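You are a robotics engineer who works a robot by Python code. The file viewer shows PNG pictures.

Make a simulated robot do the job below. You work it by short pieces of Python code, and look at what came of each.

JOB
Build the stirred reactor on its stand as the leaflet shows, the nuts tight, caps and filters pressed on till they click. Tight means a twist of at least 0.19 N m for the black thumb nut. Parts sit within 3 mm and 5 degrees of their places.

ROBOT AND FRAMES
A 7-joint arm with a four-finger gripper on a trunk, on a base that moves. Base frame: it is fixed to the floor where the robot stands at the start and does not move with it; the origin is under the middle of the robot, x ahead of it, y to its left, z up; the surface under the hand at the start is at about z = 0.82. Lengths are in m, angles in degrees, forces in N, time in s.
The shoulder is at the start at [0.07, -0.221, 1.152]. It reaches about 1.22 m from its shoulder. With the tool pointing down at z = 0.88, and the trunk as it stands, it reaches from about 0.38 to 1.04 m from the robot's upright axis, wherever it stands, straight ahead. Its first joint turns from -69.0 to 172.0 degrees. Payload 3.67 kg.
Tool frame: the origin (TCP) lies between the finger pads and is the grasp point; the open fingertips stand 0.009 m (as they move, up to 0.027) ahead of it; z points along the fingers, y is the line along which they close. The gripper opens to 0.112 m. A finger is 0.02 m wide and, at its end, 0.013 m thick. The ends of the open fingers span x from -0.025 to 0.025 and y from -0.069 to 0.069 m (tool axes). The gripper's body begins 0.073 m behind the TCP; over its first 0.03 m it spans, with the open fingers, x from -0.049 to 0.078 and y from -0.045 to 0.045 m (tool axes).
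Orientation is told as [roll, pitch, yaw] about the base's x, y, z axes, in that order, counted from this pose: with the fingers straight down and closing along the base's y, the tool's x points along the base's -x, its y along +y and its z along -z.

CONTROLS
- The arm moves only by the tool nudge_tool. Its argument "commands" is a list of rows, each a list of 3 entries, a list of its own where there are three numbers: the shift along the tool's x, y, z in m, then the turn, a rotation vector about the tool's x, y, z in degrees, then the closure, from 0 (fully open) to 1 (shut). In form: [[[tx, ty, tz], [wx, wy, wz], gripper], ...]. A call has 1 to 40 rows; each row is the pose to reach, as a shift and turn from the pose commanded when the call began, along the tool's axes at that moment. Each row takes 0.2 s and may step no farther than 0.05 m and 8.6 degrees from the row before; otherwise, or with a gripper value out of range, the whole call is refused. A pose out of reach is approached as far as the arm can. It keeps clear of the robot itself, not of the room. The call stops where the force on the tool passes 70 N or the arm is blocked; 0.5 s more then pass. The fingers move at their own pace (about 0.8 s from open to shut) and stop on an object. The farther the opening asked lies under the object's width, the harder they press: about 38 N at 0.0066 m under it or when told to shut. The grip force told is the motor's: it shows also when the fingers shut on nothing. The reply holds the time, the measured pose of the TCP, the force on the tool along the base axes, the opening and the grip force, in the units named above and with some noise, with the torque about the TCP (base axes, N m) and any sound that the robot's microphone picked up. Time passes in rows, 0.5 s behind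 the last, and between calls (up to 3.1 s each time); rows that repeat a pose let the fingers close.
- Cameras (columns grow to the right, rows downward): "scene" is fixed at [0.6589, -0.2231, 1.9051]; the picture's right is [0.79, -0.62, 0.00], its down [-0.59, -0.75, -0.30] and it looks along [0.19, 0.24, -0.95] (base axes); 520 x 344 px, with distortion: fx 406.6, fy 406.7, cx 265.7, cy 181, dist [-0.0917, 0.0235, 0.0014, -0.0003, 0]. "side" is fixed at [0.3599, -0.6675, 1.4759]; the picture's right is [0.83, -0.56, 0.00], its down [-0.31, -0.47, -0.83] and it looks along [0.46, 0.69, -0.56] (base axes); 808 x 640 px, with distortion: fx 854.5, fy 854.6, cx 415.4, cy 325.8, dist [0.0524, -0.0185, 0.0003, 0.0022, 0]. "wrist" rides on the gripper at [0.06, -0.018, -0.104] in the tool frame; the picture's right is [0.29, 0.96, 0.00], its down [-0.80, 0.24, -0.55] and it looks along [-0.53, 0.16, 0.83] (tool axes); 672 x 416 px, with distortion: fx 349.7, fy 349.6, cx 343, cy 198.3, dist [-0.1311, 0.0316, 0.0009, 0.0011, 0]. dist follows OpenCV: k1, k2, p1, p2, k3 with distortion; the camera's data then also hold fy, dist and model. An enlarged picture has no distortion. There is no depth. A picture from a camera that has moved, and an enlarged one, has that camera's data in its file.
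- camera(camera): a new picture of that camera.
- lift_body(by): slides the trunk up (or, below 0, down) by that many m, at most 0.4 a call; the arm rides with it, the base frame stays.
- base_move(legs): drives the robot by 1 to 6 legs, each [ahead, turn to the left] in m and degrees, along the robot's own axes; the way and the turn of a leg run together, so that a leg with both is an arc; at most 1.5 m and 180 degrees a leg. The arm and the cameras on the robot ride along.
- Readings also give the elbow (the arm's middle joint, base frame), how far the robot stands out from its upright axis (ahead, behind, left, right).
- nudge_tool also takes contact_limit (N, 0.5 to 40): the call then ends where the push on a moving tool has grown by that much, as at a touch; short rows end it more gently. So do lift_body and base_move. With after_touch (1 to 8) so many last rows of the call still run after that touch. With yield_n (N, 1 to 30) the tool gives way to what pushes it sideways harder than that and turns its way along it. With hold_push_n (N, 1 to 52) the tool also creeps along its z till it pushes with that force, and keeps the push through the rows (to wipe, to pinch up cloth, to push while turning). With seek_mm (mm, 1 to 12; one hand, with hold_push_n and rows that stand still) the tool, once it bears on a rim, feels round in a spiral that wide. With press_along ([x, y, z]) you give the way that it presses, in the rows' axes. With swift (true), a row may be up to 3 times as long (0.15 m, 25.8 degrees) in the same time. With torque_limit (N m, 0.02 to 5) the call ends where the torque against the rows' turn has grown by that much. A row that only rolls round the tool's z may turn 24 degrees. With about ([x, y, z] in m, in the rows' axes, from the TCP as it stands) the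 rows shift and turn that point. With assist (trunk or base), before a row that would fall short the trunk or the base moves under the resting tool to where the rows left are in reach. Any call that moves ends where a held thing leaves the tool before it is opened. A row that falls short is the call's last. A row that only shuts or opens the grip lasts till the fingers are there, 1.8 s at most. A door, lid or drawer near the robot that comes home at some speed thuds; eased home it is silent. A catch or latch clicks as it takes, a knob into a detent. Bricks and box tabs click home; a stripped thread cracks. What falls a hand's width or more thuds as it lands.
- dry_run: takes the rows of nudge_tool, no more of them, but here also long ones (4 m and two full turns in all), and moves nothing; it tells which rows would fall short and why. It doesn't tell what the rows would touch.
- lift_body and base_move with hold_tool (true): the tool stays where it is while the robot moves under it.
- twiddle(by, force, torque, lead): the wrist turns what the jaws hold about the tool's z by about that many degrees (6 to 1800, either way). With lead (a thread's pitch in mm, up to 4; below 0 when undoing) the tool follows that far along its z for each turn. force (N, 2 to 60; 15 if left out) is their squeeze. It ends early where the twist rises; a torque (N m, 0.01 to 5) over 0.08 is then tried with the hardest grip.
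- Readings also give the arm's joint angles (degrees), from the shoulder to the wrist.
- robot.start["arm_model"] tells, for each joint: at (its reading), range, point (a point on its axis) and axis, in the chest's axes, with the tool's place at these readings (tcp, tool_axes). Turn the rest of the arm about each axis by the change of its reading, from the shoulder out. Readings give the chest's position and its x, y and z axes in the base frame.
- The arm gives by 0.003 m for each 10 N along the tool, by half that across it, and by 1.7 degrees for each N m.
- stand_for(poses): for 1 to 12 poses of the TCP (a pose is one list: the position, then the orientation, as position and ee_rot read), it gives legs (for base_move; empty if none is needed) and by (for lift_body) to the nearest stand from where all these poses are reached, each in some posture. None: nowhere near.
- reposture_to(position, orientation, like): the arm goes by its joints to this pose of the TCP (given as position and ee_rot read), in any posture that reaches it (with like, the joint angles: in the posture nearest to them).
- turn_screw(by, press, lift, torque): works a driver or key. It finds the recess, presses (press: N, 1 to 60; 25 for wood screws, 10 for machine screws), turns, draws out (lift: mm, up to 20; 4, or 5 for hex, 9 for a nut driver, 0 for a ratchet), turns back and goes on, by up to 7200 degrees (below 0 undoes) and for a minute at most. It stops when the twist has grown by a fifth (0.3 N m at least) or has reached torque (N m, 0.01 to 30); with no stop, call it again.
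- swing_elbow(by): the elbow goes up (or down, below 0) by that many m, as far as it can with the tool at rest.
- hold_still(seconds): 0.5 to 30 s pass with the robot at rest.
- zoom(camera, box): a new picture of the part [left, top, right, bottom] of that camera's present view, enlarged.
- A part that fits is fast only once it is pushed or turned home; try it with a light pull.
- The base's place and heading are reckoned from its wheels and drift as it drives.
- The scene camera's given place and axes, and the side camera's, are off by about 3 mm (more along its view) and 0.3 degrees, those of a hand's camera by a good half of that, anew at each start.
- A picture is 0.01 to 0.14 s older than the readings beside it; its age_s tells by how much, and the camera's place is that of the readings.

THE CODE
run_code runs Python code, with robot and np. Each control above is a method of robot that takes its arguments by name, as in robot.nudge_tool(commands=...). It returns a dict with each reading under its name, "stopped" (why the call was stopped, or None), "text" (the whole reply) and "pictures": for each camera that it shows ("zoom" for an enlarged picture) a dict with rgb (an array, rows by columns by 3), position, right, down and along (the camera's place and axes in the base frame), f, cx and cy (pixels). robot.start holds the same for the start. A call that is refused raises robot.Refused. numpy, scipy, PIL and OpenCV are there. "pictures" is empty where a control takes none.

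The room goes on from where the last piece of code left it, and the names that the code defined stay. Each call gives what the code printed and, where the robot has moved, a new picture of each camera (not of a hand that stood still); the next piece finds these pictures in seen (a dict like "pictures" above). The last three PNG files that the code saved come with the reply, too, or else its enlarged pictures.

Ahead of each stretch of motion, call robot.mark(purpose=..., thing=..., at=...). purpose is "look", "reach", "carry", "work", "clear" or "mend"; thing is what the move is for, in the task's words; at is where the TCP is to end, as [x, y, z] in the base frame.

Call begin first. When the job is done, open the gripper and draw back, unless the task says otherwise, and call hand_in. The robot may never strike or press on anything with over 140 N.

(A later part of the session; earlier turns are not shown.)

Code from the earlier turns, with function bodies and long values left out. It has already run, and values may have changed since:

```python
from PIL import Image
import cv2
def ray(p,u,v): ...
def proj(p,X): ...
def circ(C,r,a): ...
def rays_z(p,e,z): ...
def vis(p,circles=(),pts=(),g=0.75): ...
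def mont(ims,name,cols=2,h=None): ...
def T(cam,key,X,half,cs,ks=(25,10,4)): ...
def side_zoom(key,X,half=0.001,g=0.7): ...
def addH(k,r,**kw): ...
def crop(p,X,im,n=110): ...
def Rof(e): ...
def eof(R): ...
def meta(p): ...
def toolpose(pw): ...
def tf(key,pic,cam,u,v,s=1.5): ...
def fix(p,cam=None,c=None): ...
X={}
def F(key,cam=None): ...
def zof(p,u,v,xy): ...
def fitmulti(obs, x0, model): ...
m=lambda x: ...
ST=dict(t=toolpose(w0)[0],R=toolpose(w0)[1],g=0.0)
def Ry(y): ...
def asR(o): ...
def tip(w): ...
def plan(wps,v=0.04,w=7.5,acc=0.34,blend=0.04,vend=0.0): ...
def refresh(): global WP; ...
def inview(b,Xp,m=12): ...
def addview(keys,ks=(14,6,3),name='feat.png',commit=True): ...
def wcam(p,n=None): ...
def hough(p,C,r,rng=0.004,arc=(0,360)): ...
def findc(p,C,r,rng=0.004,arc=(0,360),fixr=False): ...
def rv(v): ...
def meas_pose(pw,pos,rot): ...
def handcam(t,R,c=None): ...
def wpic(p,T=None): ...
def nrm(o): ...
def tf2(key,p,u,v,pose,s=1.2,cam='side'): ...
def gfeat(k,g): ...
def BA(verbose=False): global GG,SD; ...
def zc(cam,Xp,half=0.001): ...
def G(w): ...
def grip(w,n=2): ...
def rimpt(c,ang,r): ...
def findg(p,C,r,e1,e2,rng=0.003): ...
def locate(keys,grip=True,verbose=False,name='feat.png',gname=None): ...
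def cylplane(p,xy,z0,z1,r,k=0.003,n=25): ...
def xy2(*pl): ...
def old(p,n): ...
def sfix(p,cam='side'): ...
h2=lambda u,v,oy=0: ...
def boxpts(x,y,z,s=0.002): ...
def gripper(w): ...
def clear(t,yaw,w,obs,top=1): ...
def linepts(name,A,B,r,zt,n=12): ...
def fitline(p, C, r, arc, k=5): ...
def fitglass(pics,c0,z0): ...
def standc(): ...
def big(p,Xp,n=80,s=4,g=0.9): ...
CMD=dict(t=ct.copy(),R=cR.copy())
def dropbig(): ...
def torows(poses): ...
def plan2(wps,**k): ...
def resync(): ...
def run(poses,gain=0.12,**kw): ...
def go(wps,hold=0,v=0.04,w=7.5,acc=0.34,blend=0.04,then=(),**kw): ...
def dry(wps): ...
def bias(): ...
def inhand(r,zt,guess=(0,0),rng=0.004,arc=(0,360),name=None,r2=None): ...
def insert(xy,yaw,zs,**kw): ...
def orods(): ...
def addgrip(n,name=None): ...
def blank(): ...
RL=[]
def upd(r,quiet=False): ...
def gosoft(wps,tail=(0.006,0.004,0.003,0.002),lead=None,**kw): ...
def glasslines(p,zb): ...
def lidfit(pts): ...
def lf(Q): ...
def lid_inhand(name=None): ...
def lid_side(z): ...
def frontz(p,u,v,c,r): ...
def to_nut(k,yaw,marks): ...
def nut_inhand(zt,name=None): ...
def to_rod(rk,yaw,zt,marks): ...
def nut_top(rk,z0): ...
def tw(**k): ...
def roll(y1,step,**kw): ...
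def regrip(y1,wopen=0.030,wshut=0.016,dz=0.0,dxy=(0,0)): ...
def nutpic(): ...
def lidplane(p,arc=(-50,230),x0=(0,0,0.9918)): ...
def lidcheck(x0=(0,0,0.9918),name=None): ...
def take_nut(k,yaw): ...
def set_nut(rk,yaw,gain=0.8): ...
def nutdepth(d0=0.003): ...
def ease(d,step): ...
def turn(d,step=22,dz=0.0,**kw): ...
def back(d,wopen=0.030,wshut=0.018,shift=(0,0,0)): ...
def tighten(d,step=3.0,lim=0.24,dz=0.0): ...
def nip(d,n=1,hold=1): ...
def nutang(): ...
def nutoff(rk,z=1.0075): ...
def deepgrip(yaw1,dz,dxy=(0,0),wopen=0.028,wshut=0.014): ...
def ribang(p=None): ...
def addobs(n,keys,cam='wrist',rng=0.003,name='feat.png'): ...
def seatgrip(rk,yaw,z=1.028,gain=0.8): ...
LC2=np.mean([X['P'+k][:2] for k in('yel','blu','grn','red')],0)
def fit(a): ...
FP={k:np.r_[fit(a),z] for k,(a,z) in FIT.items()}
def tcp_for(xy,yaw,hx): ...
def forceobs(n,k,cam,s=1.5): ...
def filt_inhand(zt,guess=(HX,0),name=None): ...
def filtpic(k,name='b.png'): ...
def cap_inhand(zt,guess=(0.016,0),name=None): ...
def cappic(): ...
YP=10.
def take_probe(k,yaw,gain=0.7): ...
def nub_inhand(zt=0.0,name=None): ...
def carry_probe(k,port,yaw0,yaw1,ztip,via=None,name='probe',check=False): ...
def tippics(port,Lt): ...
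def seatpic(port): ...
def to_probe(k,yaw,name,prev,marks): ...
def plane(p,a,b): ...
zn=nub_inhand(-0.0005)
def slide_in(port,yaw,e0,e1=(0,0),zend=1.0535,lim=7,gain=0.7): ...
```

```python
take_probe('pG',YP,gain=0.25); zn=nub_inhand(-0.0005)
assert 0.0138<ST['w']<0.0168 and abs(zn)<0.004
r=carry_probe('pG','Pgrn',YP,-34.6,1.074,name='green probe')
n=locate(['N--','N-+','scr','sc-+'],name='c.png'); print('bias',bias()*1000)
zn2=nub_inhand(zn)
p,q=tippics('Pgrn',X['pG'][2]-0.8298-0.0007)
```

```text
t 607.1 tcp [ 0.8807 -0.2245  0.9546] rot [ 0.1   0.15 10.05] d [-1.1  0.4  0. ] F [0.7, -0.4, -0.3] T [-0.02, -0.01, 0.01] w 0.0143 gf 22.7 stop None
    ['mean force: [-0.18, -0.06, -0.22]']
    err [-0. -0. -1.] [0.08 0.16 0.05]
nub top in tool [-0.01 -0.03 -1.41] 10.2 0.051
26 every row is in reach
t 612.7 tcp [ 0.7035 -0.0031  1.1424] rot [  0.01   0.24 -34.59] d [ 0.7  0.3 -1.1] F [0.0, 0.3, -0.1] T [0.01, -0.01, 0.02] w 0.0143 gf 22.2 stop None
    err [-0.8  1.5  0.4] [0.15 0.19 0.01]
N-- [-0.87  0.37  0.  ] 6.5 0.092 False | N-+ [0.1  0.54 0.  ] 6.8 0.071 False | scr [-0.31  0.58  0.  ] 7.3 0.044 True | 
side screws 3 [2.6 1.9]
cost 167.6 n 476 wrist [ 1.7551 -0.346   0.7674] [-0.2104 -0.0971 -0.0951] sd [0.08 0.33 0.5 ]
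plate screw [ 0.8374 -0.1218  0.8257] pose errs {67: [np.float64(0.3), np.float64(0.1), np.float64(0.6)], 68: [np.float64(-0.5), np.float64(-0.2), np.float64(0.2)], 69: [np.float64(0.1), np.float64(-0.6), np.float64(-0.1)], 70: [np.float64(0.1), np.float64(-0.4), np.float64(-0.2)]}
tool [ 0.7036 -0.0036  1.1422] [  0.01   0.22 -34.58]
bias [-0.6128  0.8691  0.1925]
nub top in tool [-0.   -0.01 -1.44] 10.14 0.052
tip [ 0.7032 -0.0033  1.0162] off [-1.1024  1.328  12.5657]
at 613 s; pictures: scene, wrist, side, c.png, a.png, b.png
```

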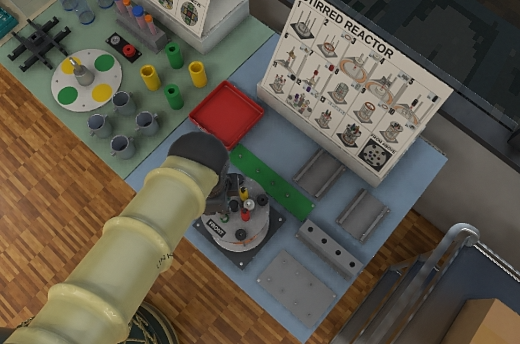

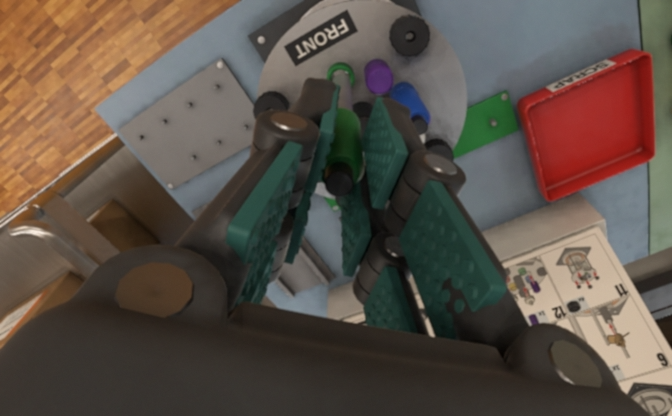

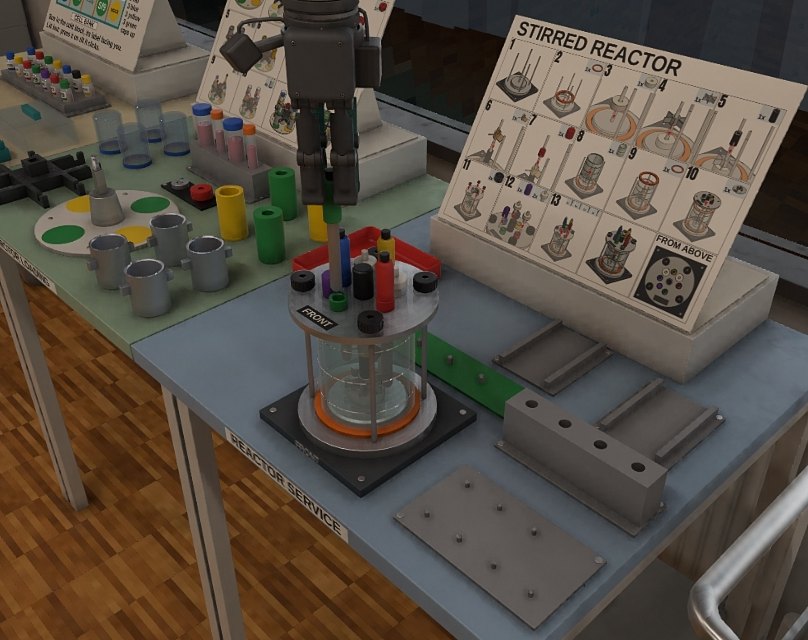

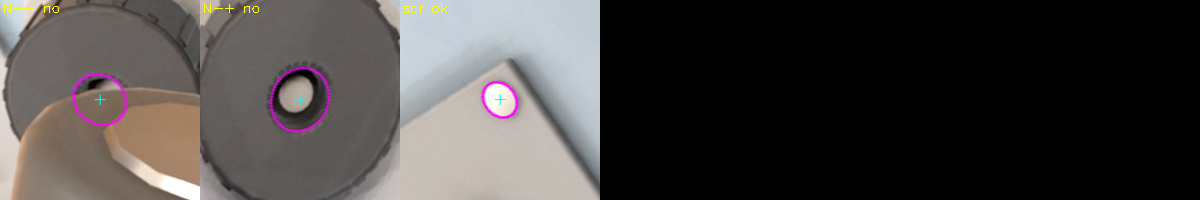

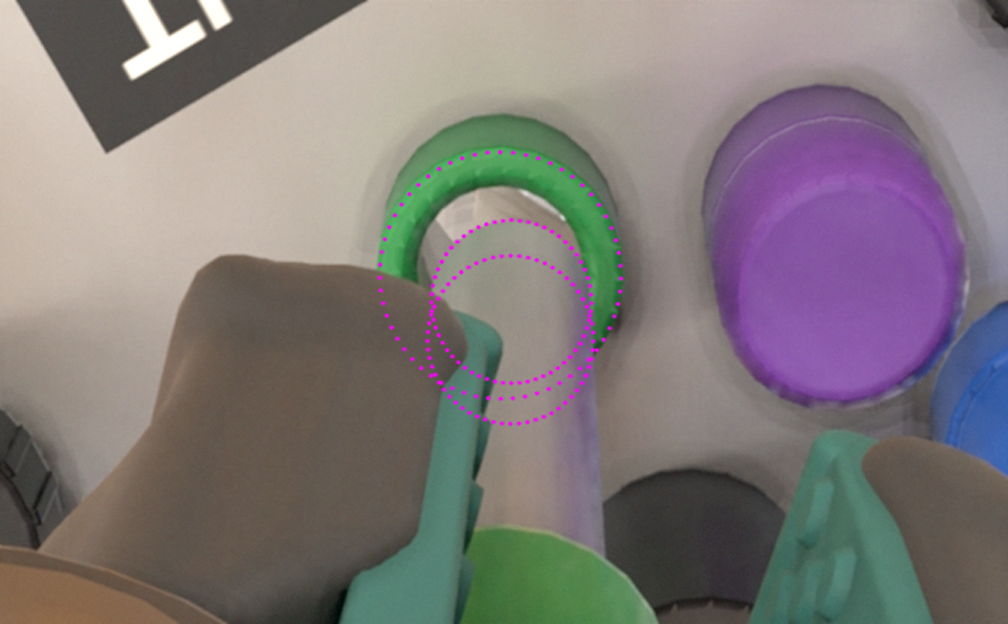

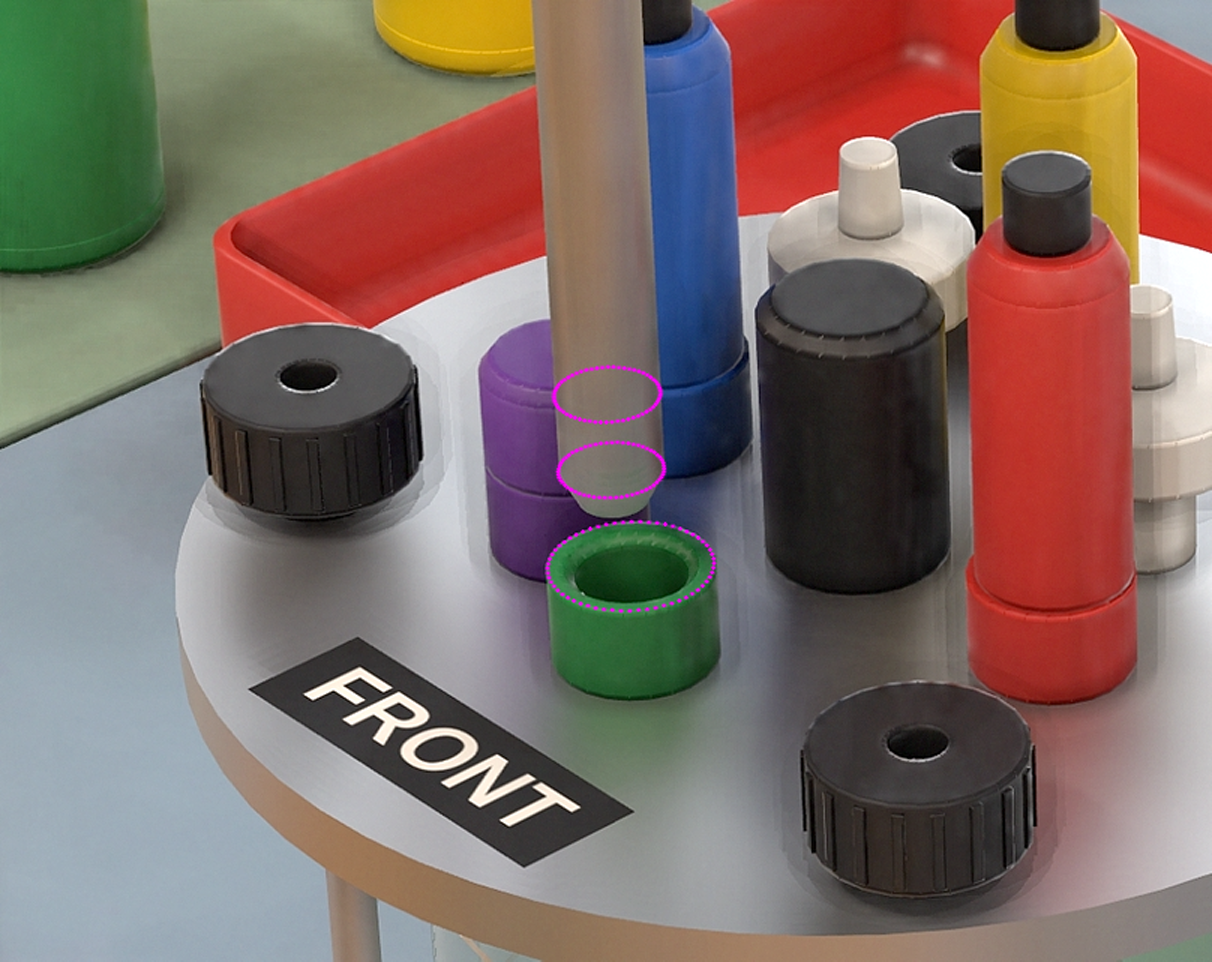

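```python
r=slide_in('Pgrn',-34.6,[0.0003,-0.0002],zend=1.0528)
seatpic('Pgrn'); nub_inhand(zn)
```

```text
t 617.4 tcp [ 0.7047 -0.0044  1.0539] rot [ -0.08  -0.07 -34.5 ] d [ 1.   1.6 -0.6] F [-1.6, 0.1, 1.3] T [0.06, 0.09, -0.02] w 0.0143 gf 22.2 stop None
    err [0.4 0.2 1.1] [-0.11 -0.01  0.1 ]
nub top in tool [-0.   -0.01 -1.37] 10.14 0.037
at 617 s; pictures: scene, wrist, side, b.png
```

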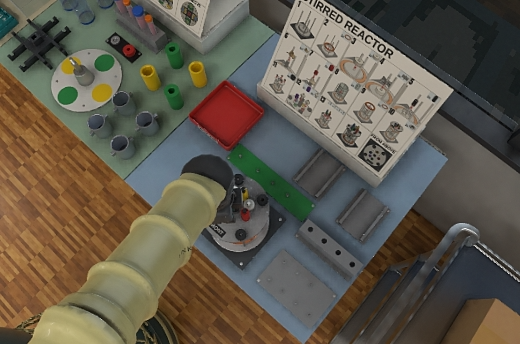

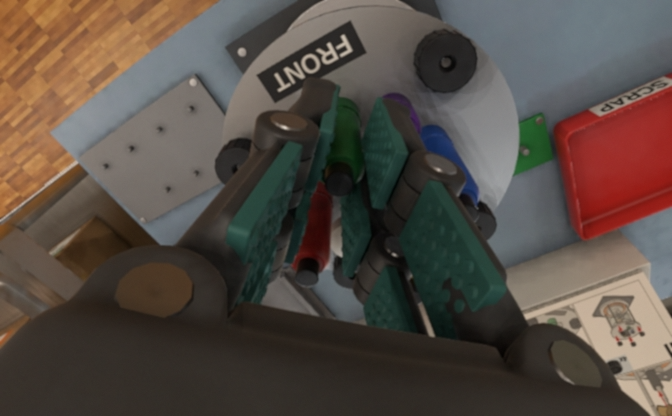

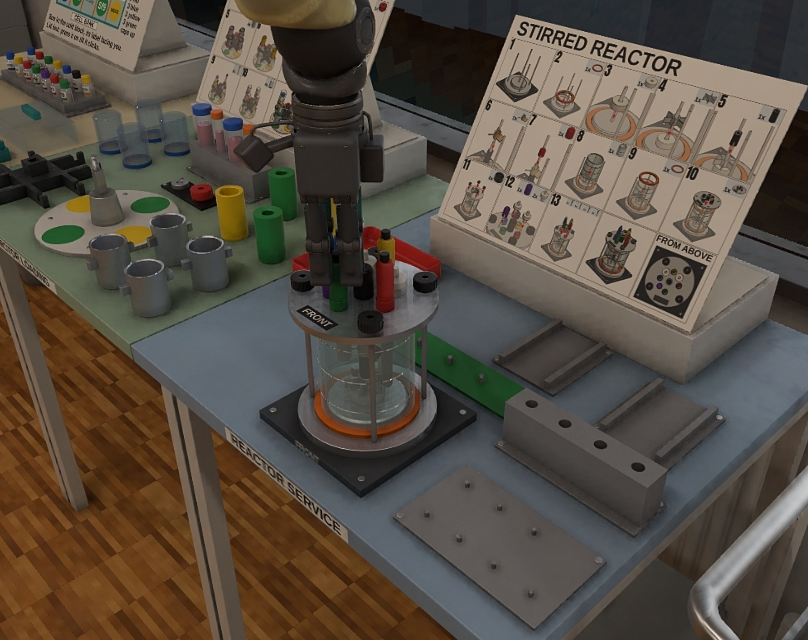

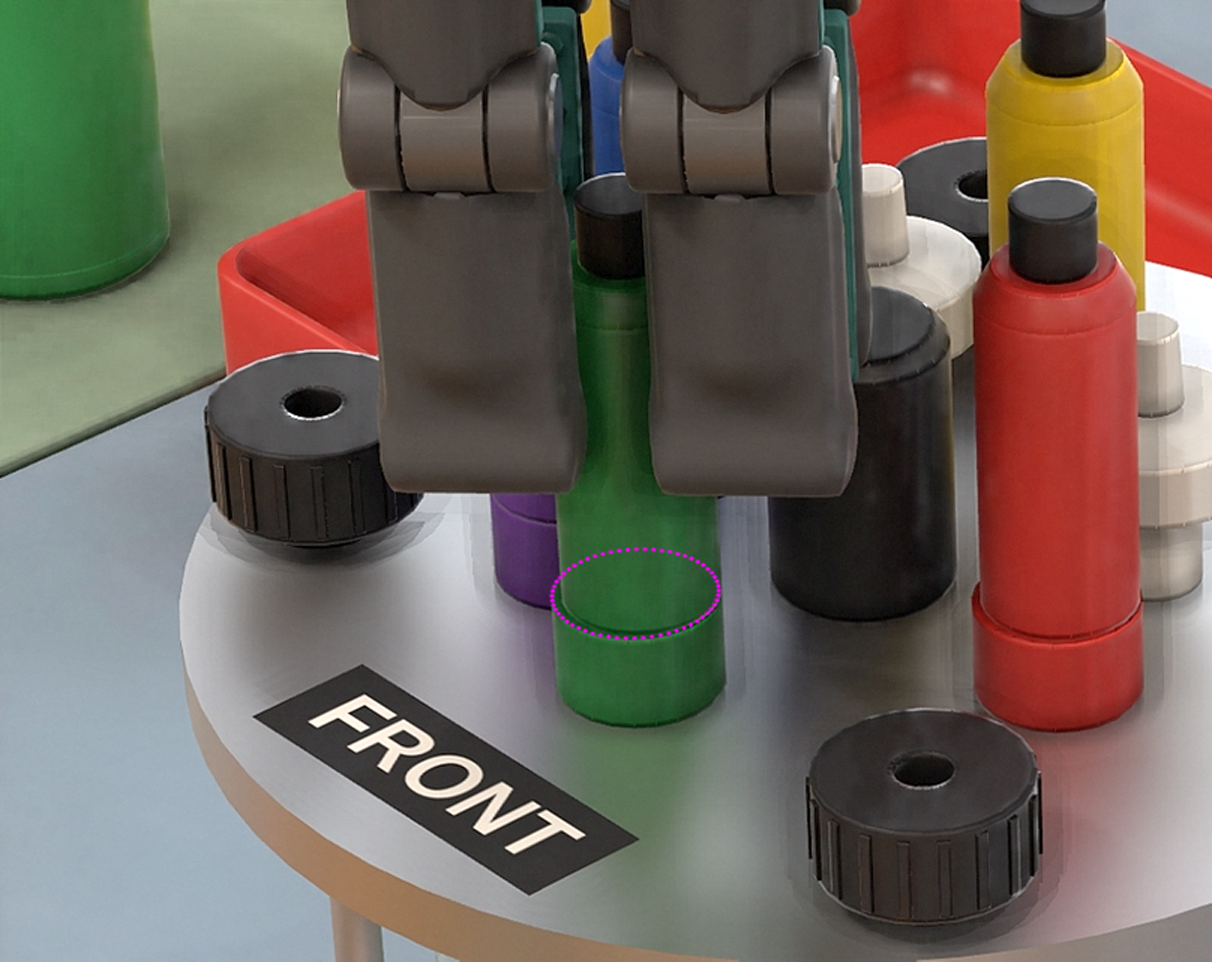

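```python
t=CMD['t'].copy(); Rq=CMD['R'].copy()
robot.mark(purpose='clear',thing='green probe',at=[0.635,0.03,1.19])
run([(t+[0,0,0.0015],Rq,G(0.026))],gain=0)
go([([t[0],t[1],1.125],-34.6,None),([0.635,0.03,1.19],-34.6,0.0)],acc=0.25,blend=0.025,hold=1)
print(lidcheck())
q=zc('side',np.r_[LC2,0.94],0.11); Image.fromarray(cv2.resize(vis(q,g=0.7),None,fx=1.5,fy=1.5,interpolation=cv2.INTER_CUBIC)).save('a.png')
q=zc('side',np.r_[LC2,1.015],0.05); Image.fromarray(cv2.resize(vis(q,g=0.7),None,fx=1.5,fy=1.5,interpolation=cv2.INTER_CUBIC)).save('b.png')
q=zc('scene',np.r_[LC2,1.0],0.09); Image.fromarray(cv2.resize(vis(q,g=0.7),None,fx=2,fy=2,interpolation=cv2.INTER_CUBIC)).save('c.png')
```

```text
t 618.0 tcp [ 0.7049 -0.0046  1.0537] rot [ -0.07  -0.06 -34.5 ] d [ 1.   1.5 -0.5] F [-0.4, -0.3, 0.0] T [0.03, 0.02, 0.02] w 0.0259 gf 0.0 stop None
    err [ 0.6 -0.  -0.6] [-0.09 -0.01  0.1 ]
t 620.0 tcp [0.6338 0.0298 1.1878] rot [  0.    -0.11 -34.55] d [ 0.6  0.7 -2.6] F [0.1, 0.3, -0.2] T [0.01, -0.01, 0.0] w 0.1119 gf 0.0 stop None
    err [-1.2 -0.2 -2.2] [-0.06 -0.09  0.05]
lid tilt deg (up toward +x,+y) [-0.0015 -0.0933] centre z 0.9918328595540868 res px 0.5043035292814819 {'--': 0.9919, '-+': 0.9918, '+-': 0.9919, '++': 0.9918}
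[-0.     -0.0016  0.9918]
at 620 s; pictures: scene, wrist, side, a.png, b.png, c.png
```

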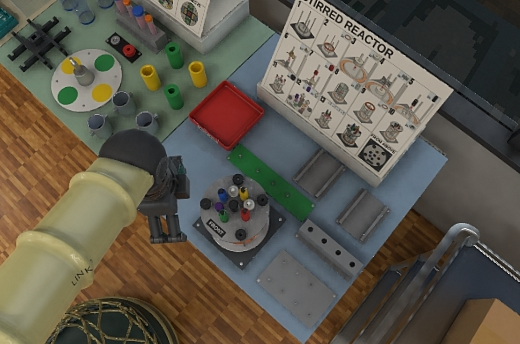

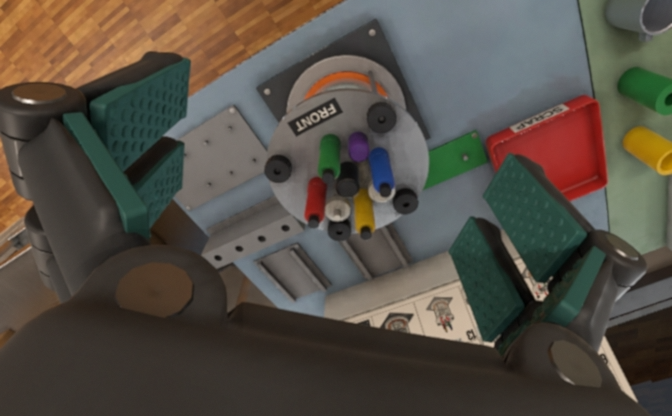

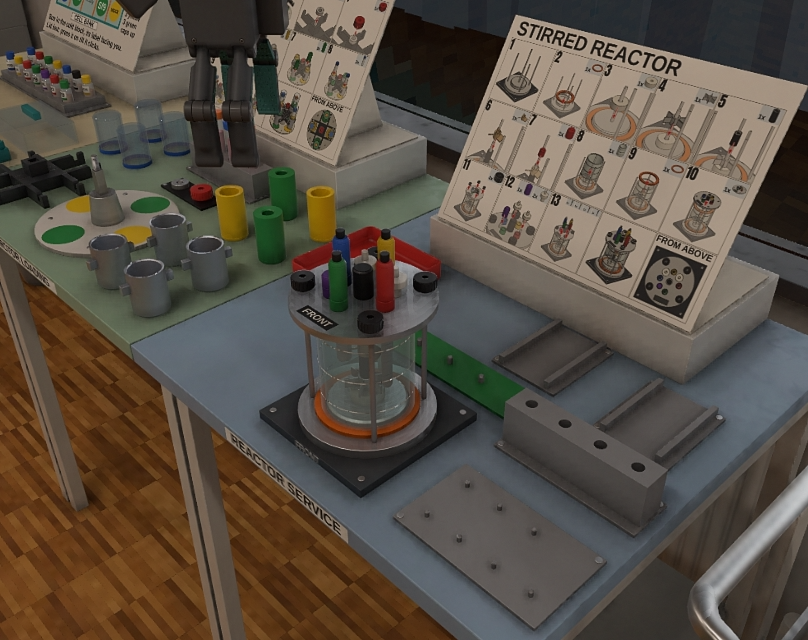

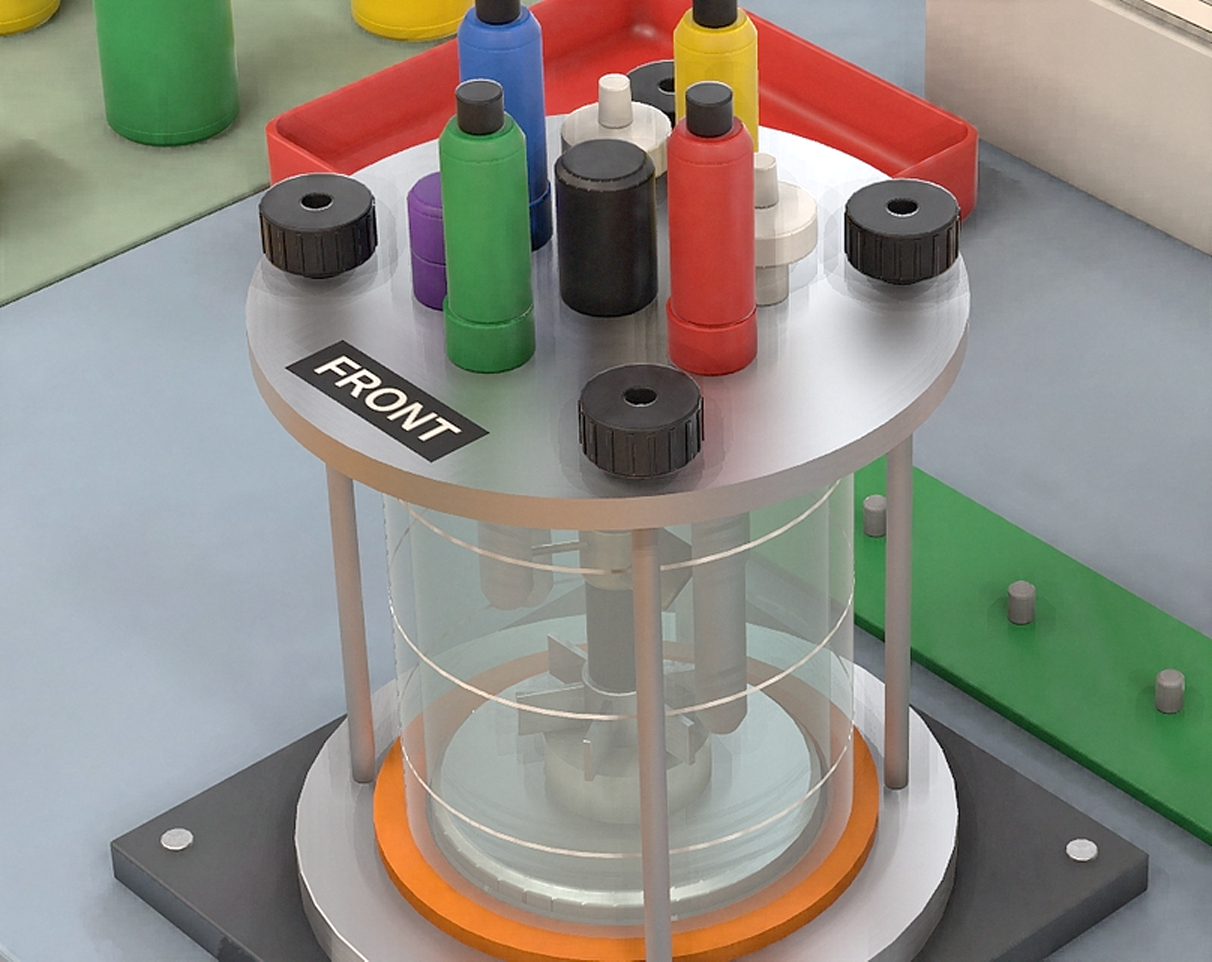

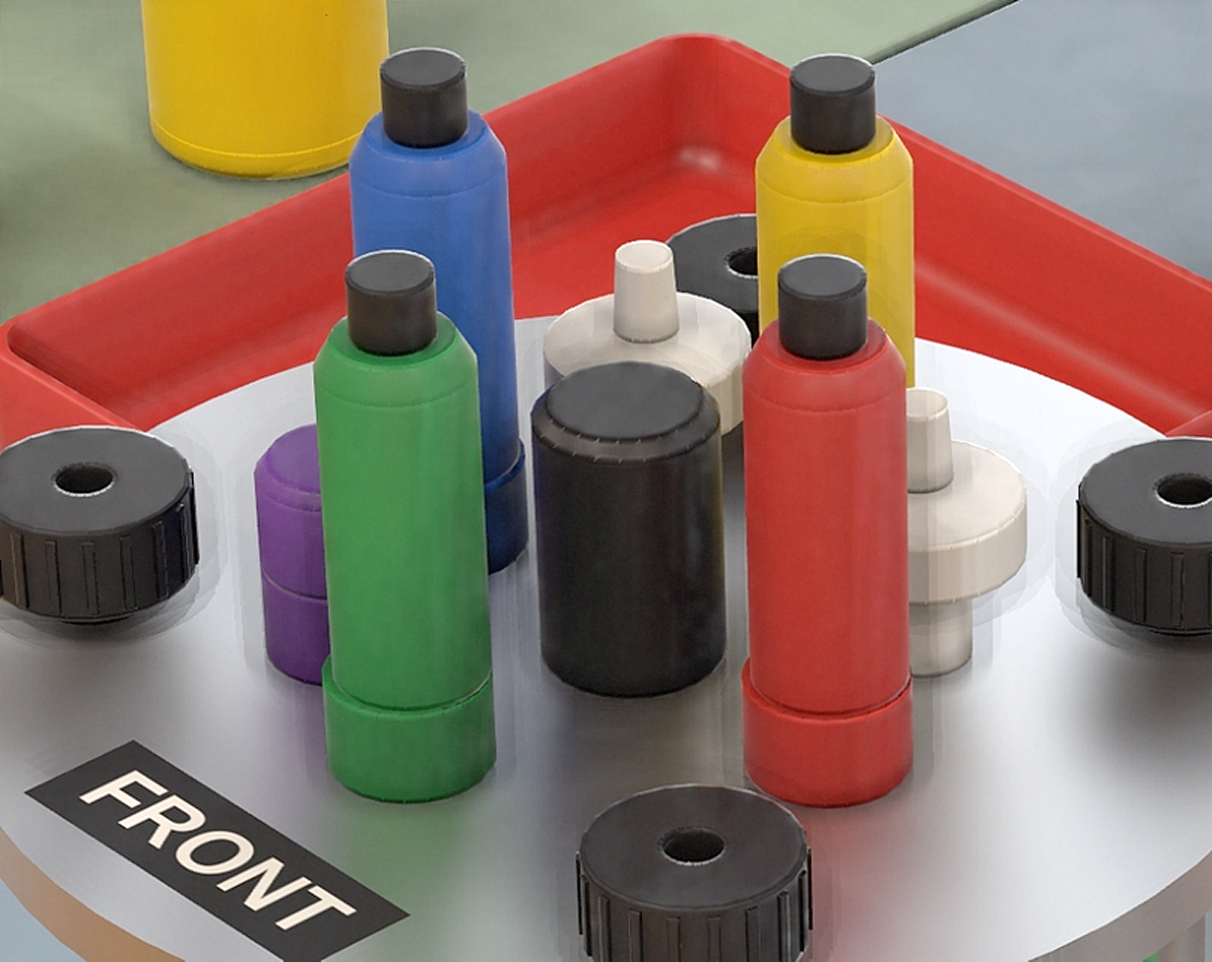

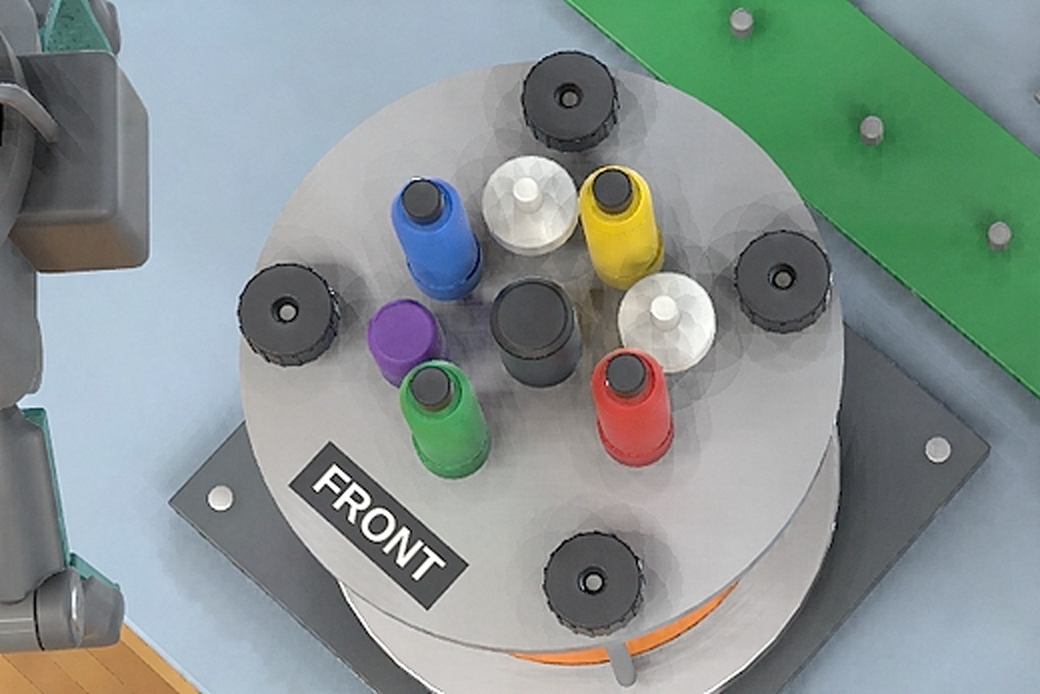

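```python
for k,C0,rr in [(k,np.r_[X['P'+k][:2],1.0553],0.0051) for k in('blu','yel','red','grn')]+[('filter+',np.r_[FP['b+'][:2],1.0252],0.0034),('filter-',np.r_[FP['b-'][:2],1.0252],0.0034),('cap',np.r_[FP['nip'][:2],1.0173],0.0082)]:
    A=np.zeros((3,3)); bb=np.zeros(3); es=[]
    for cam in (('side','scene','wrist') if k not in('cap','filter-','filter+') else ('scene','wrist')):
        p=zc(cam,C0,0.01); C1,r1,e1=findc(p,C0,rr,0.002,fixr=True); o,dd=ray(p,*proj(p,C1)[0]); dd=dd/np.linalg.norm(dd); M=np.eye(3)-np.outer(dd,dd); A+=M; bb+=M@o; es.append((cam,list(np.round((C1-C0)[:2]*1000,1))))
    print(k,'off mm',np.round((np.linalg.solve(A,bb)-C0)*1000,1),[(a,[float(v) for v in b_]) for a,b_ in es])
print([(q.get('time'),l) for q in RL for l in q['text'].split('\n') if l.startswith('heard')])
blank()
```

```text
blu off mm [ 0.5  1.  -1.1] [('side', [0.0, 0.1]), ('scene', [1.1, 0.6]), ('wrist', [-1.4, 0.9])]
yel off mm [-0.1  0.8 -1.3] [('side', [-0.6, 0.0]), ('scene', [0.5, 0.2]), ('wrist', [-2.5, 1.0])]
red off mm [ 1.1  0.6 -0.8] [('side', [1.1, 0.6]), ('scene', [1.8, 0.1]), ('wrist', [-0.9, 1.0])]
grn off mm [ 0.8  0.3 -0.5] [('side', [0.9, 0.3]), ('scene', [1.4, 0.0]), ('wrist', [-0.6, 0.4])]
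filter+ off mm [-0.1 -1.  -0.4] [('scene', [0.6, 0.0]), ('wrist', [-1.3, -2.0])]
filter- off mm [ 0.7  0.2 -2.6] [('scene', [0.7, -0.0]), ('wrist', [-1.4, 0.6])]
cap off mm [-0.1  0.7 -1.5] [('scene', [-0.0, 0.5]), ('wrist', [-1.0, 0.7])]
[(92.0, 'heard: snap'), (506.3, 'heard: snap'), (521.6, 'heard: snap'), (522.8, 'heard: pop'), (525.7, 'heard: snap'), (543.5, 'heard: snap')]
at 620 s; pictures: none.png
```

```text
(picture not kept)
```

Request:
hand_in()

```text
Handed in.
```

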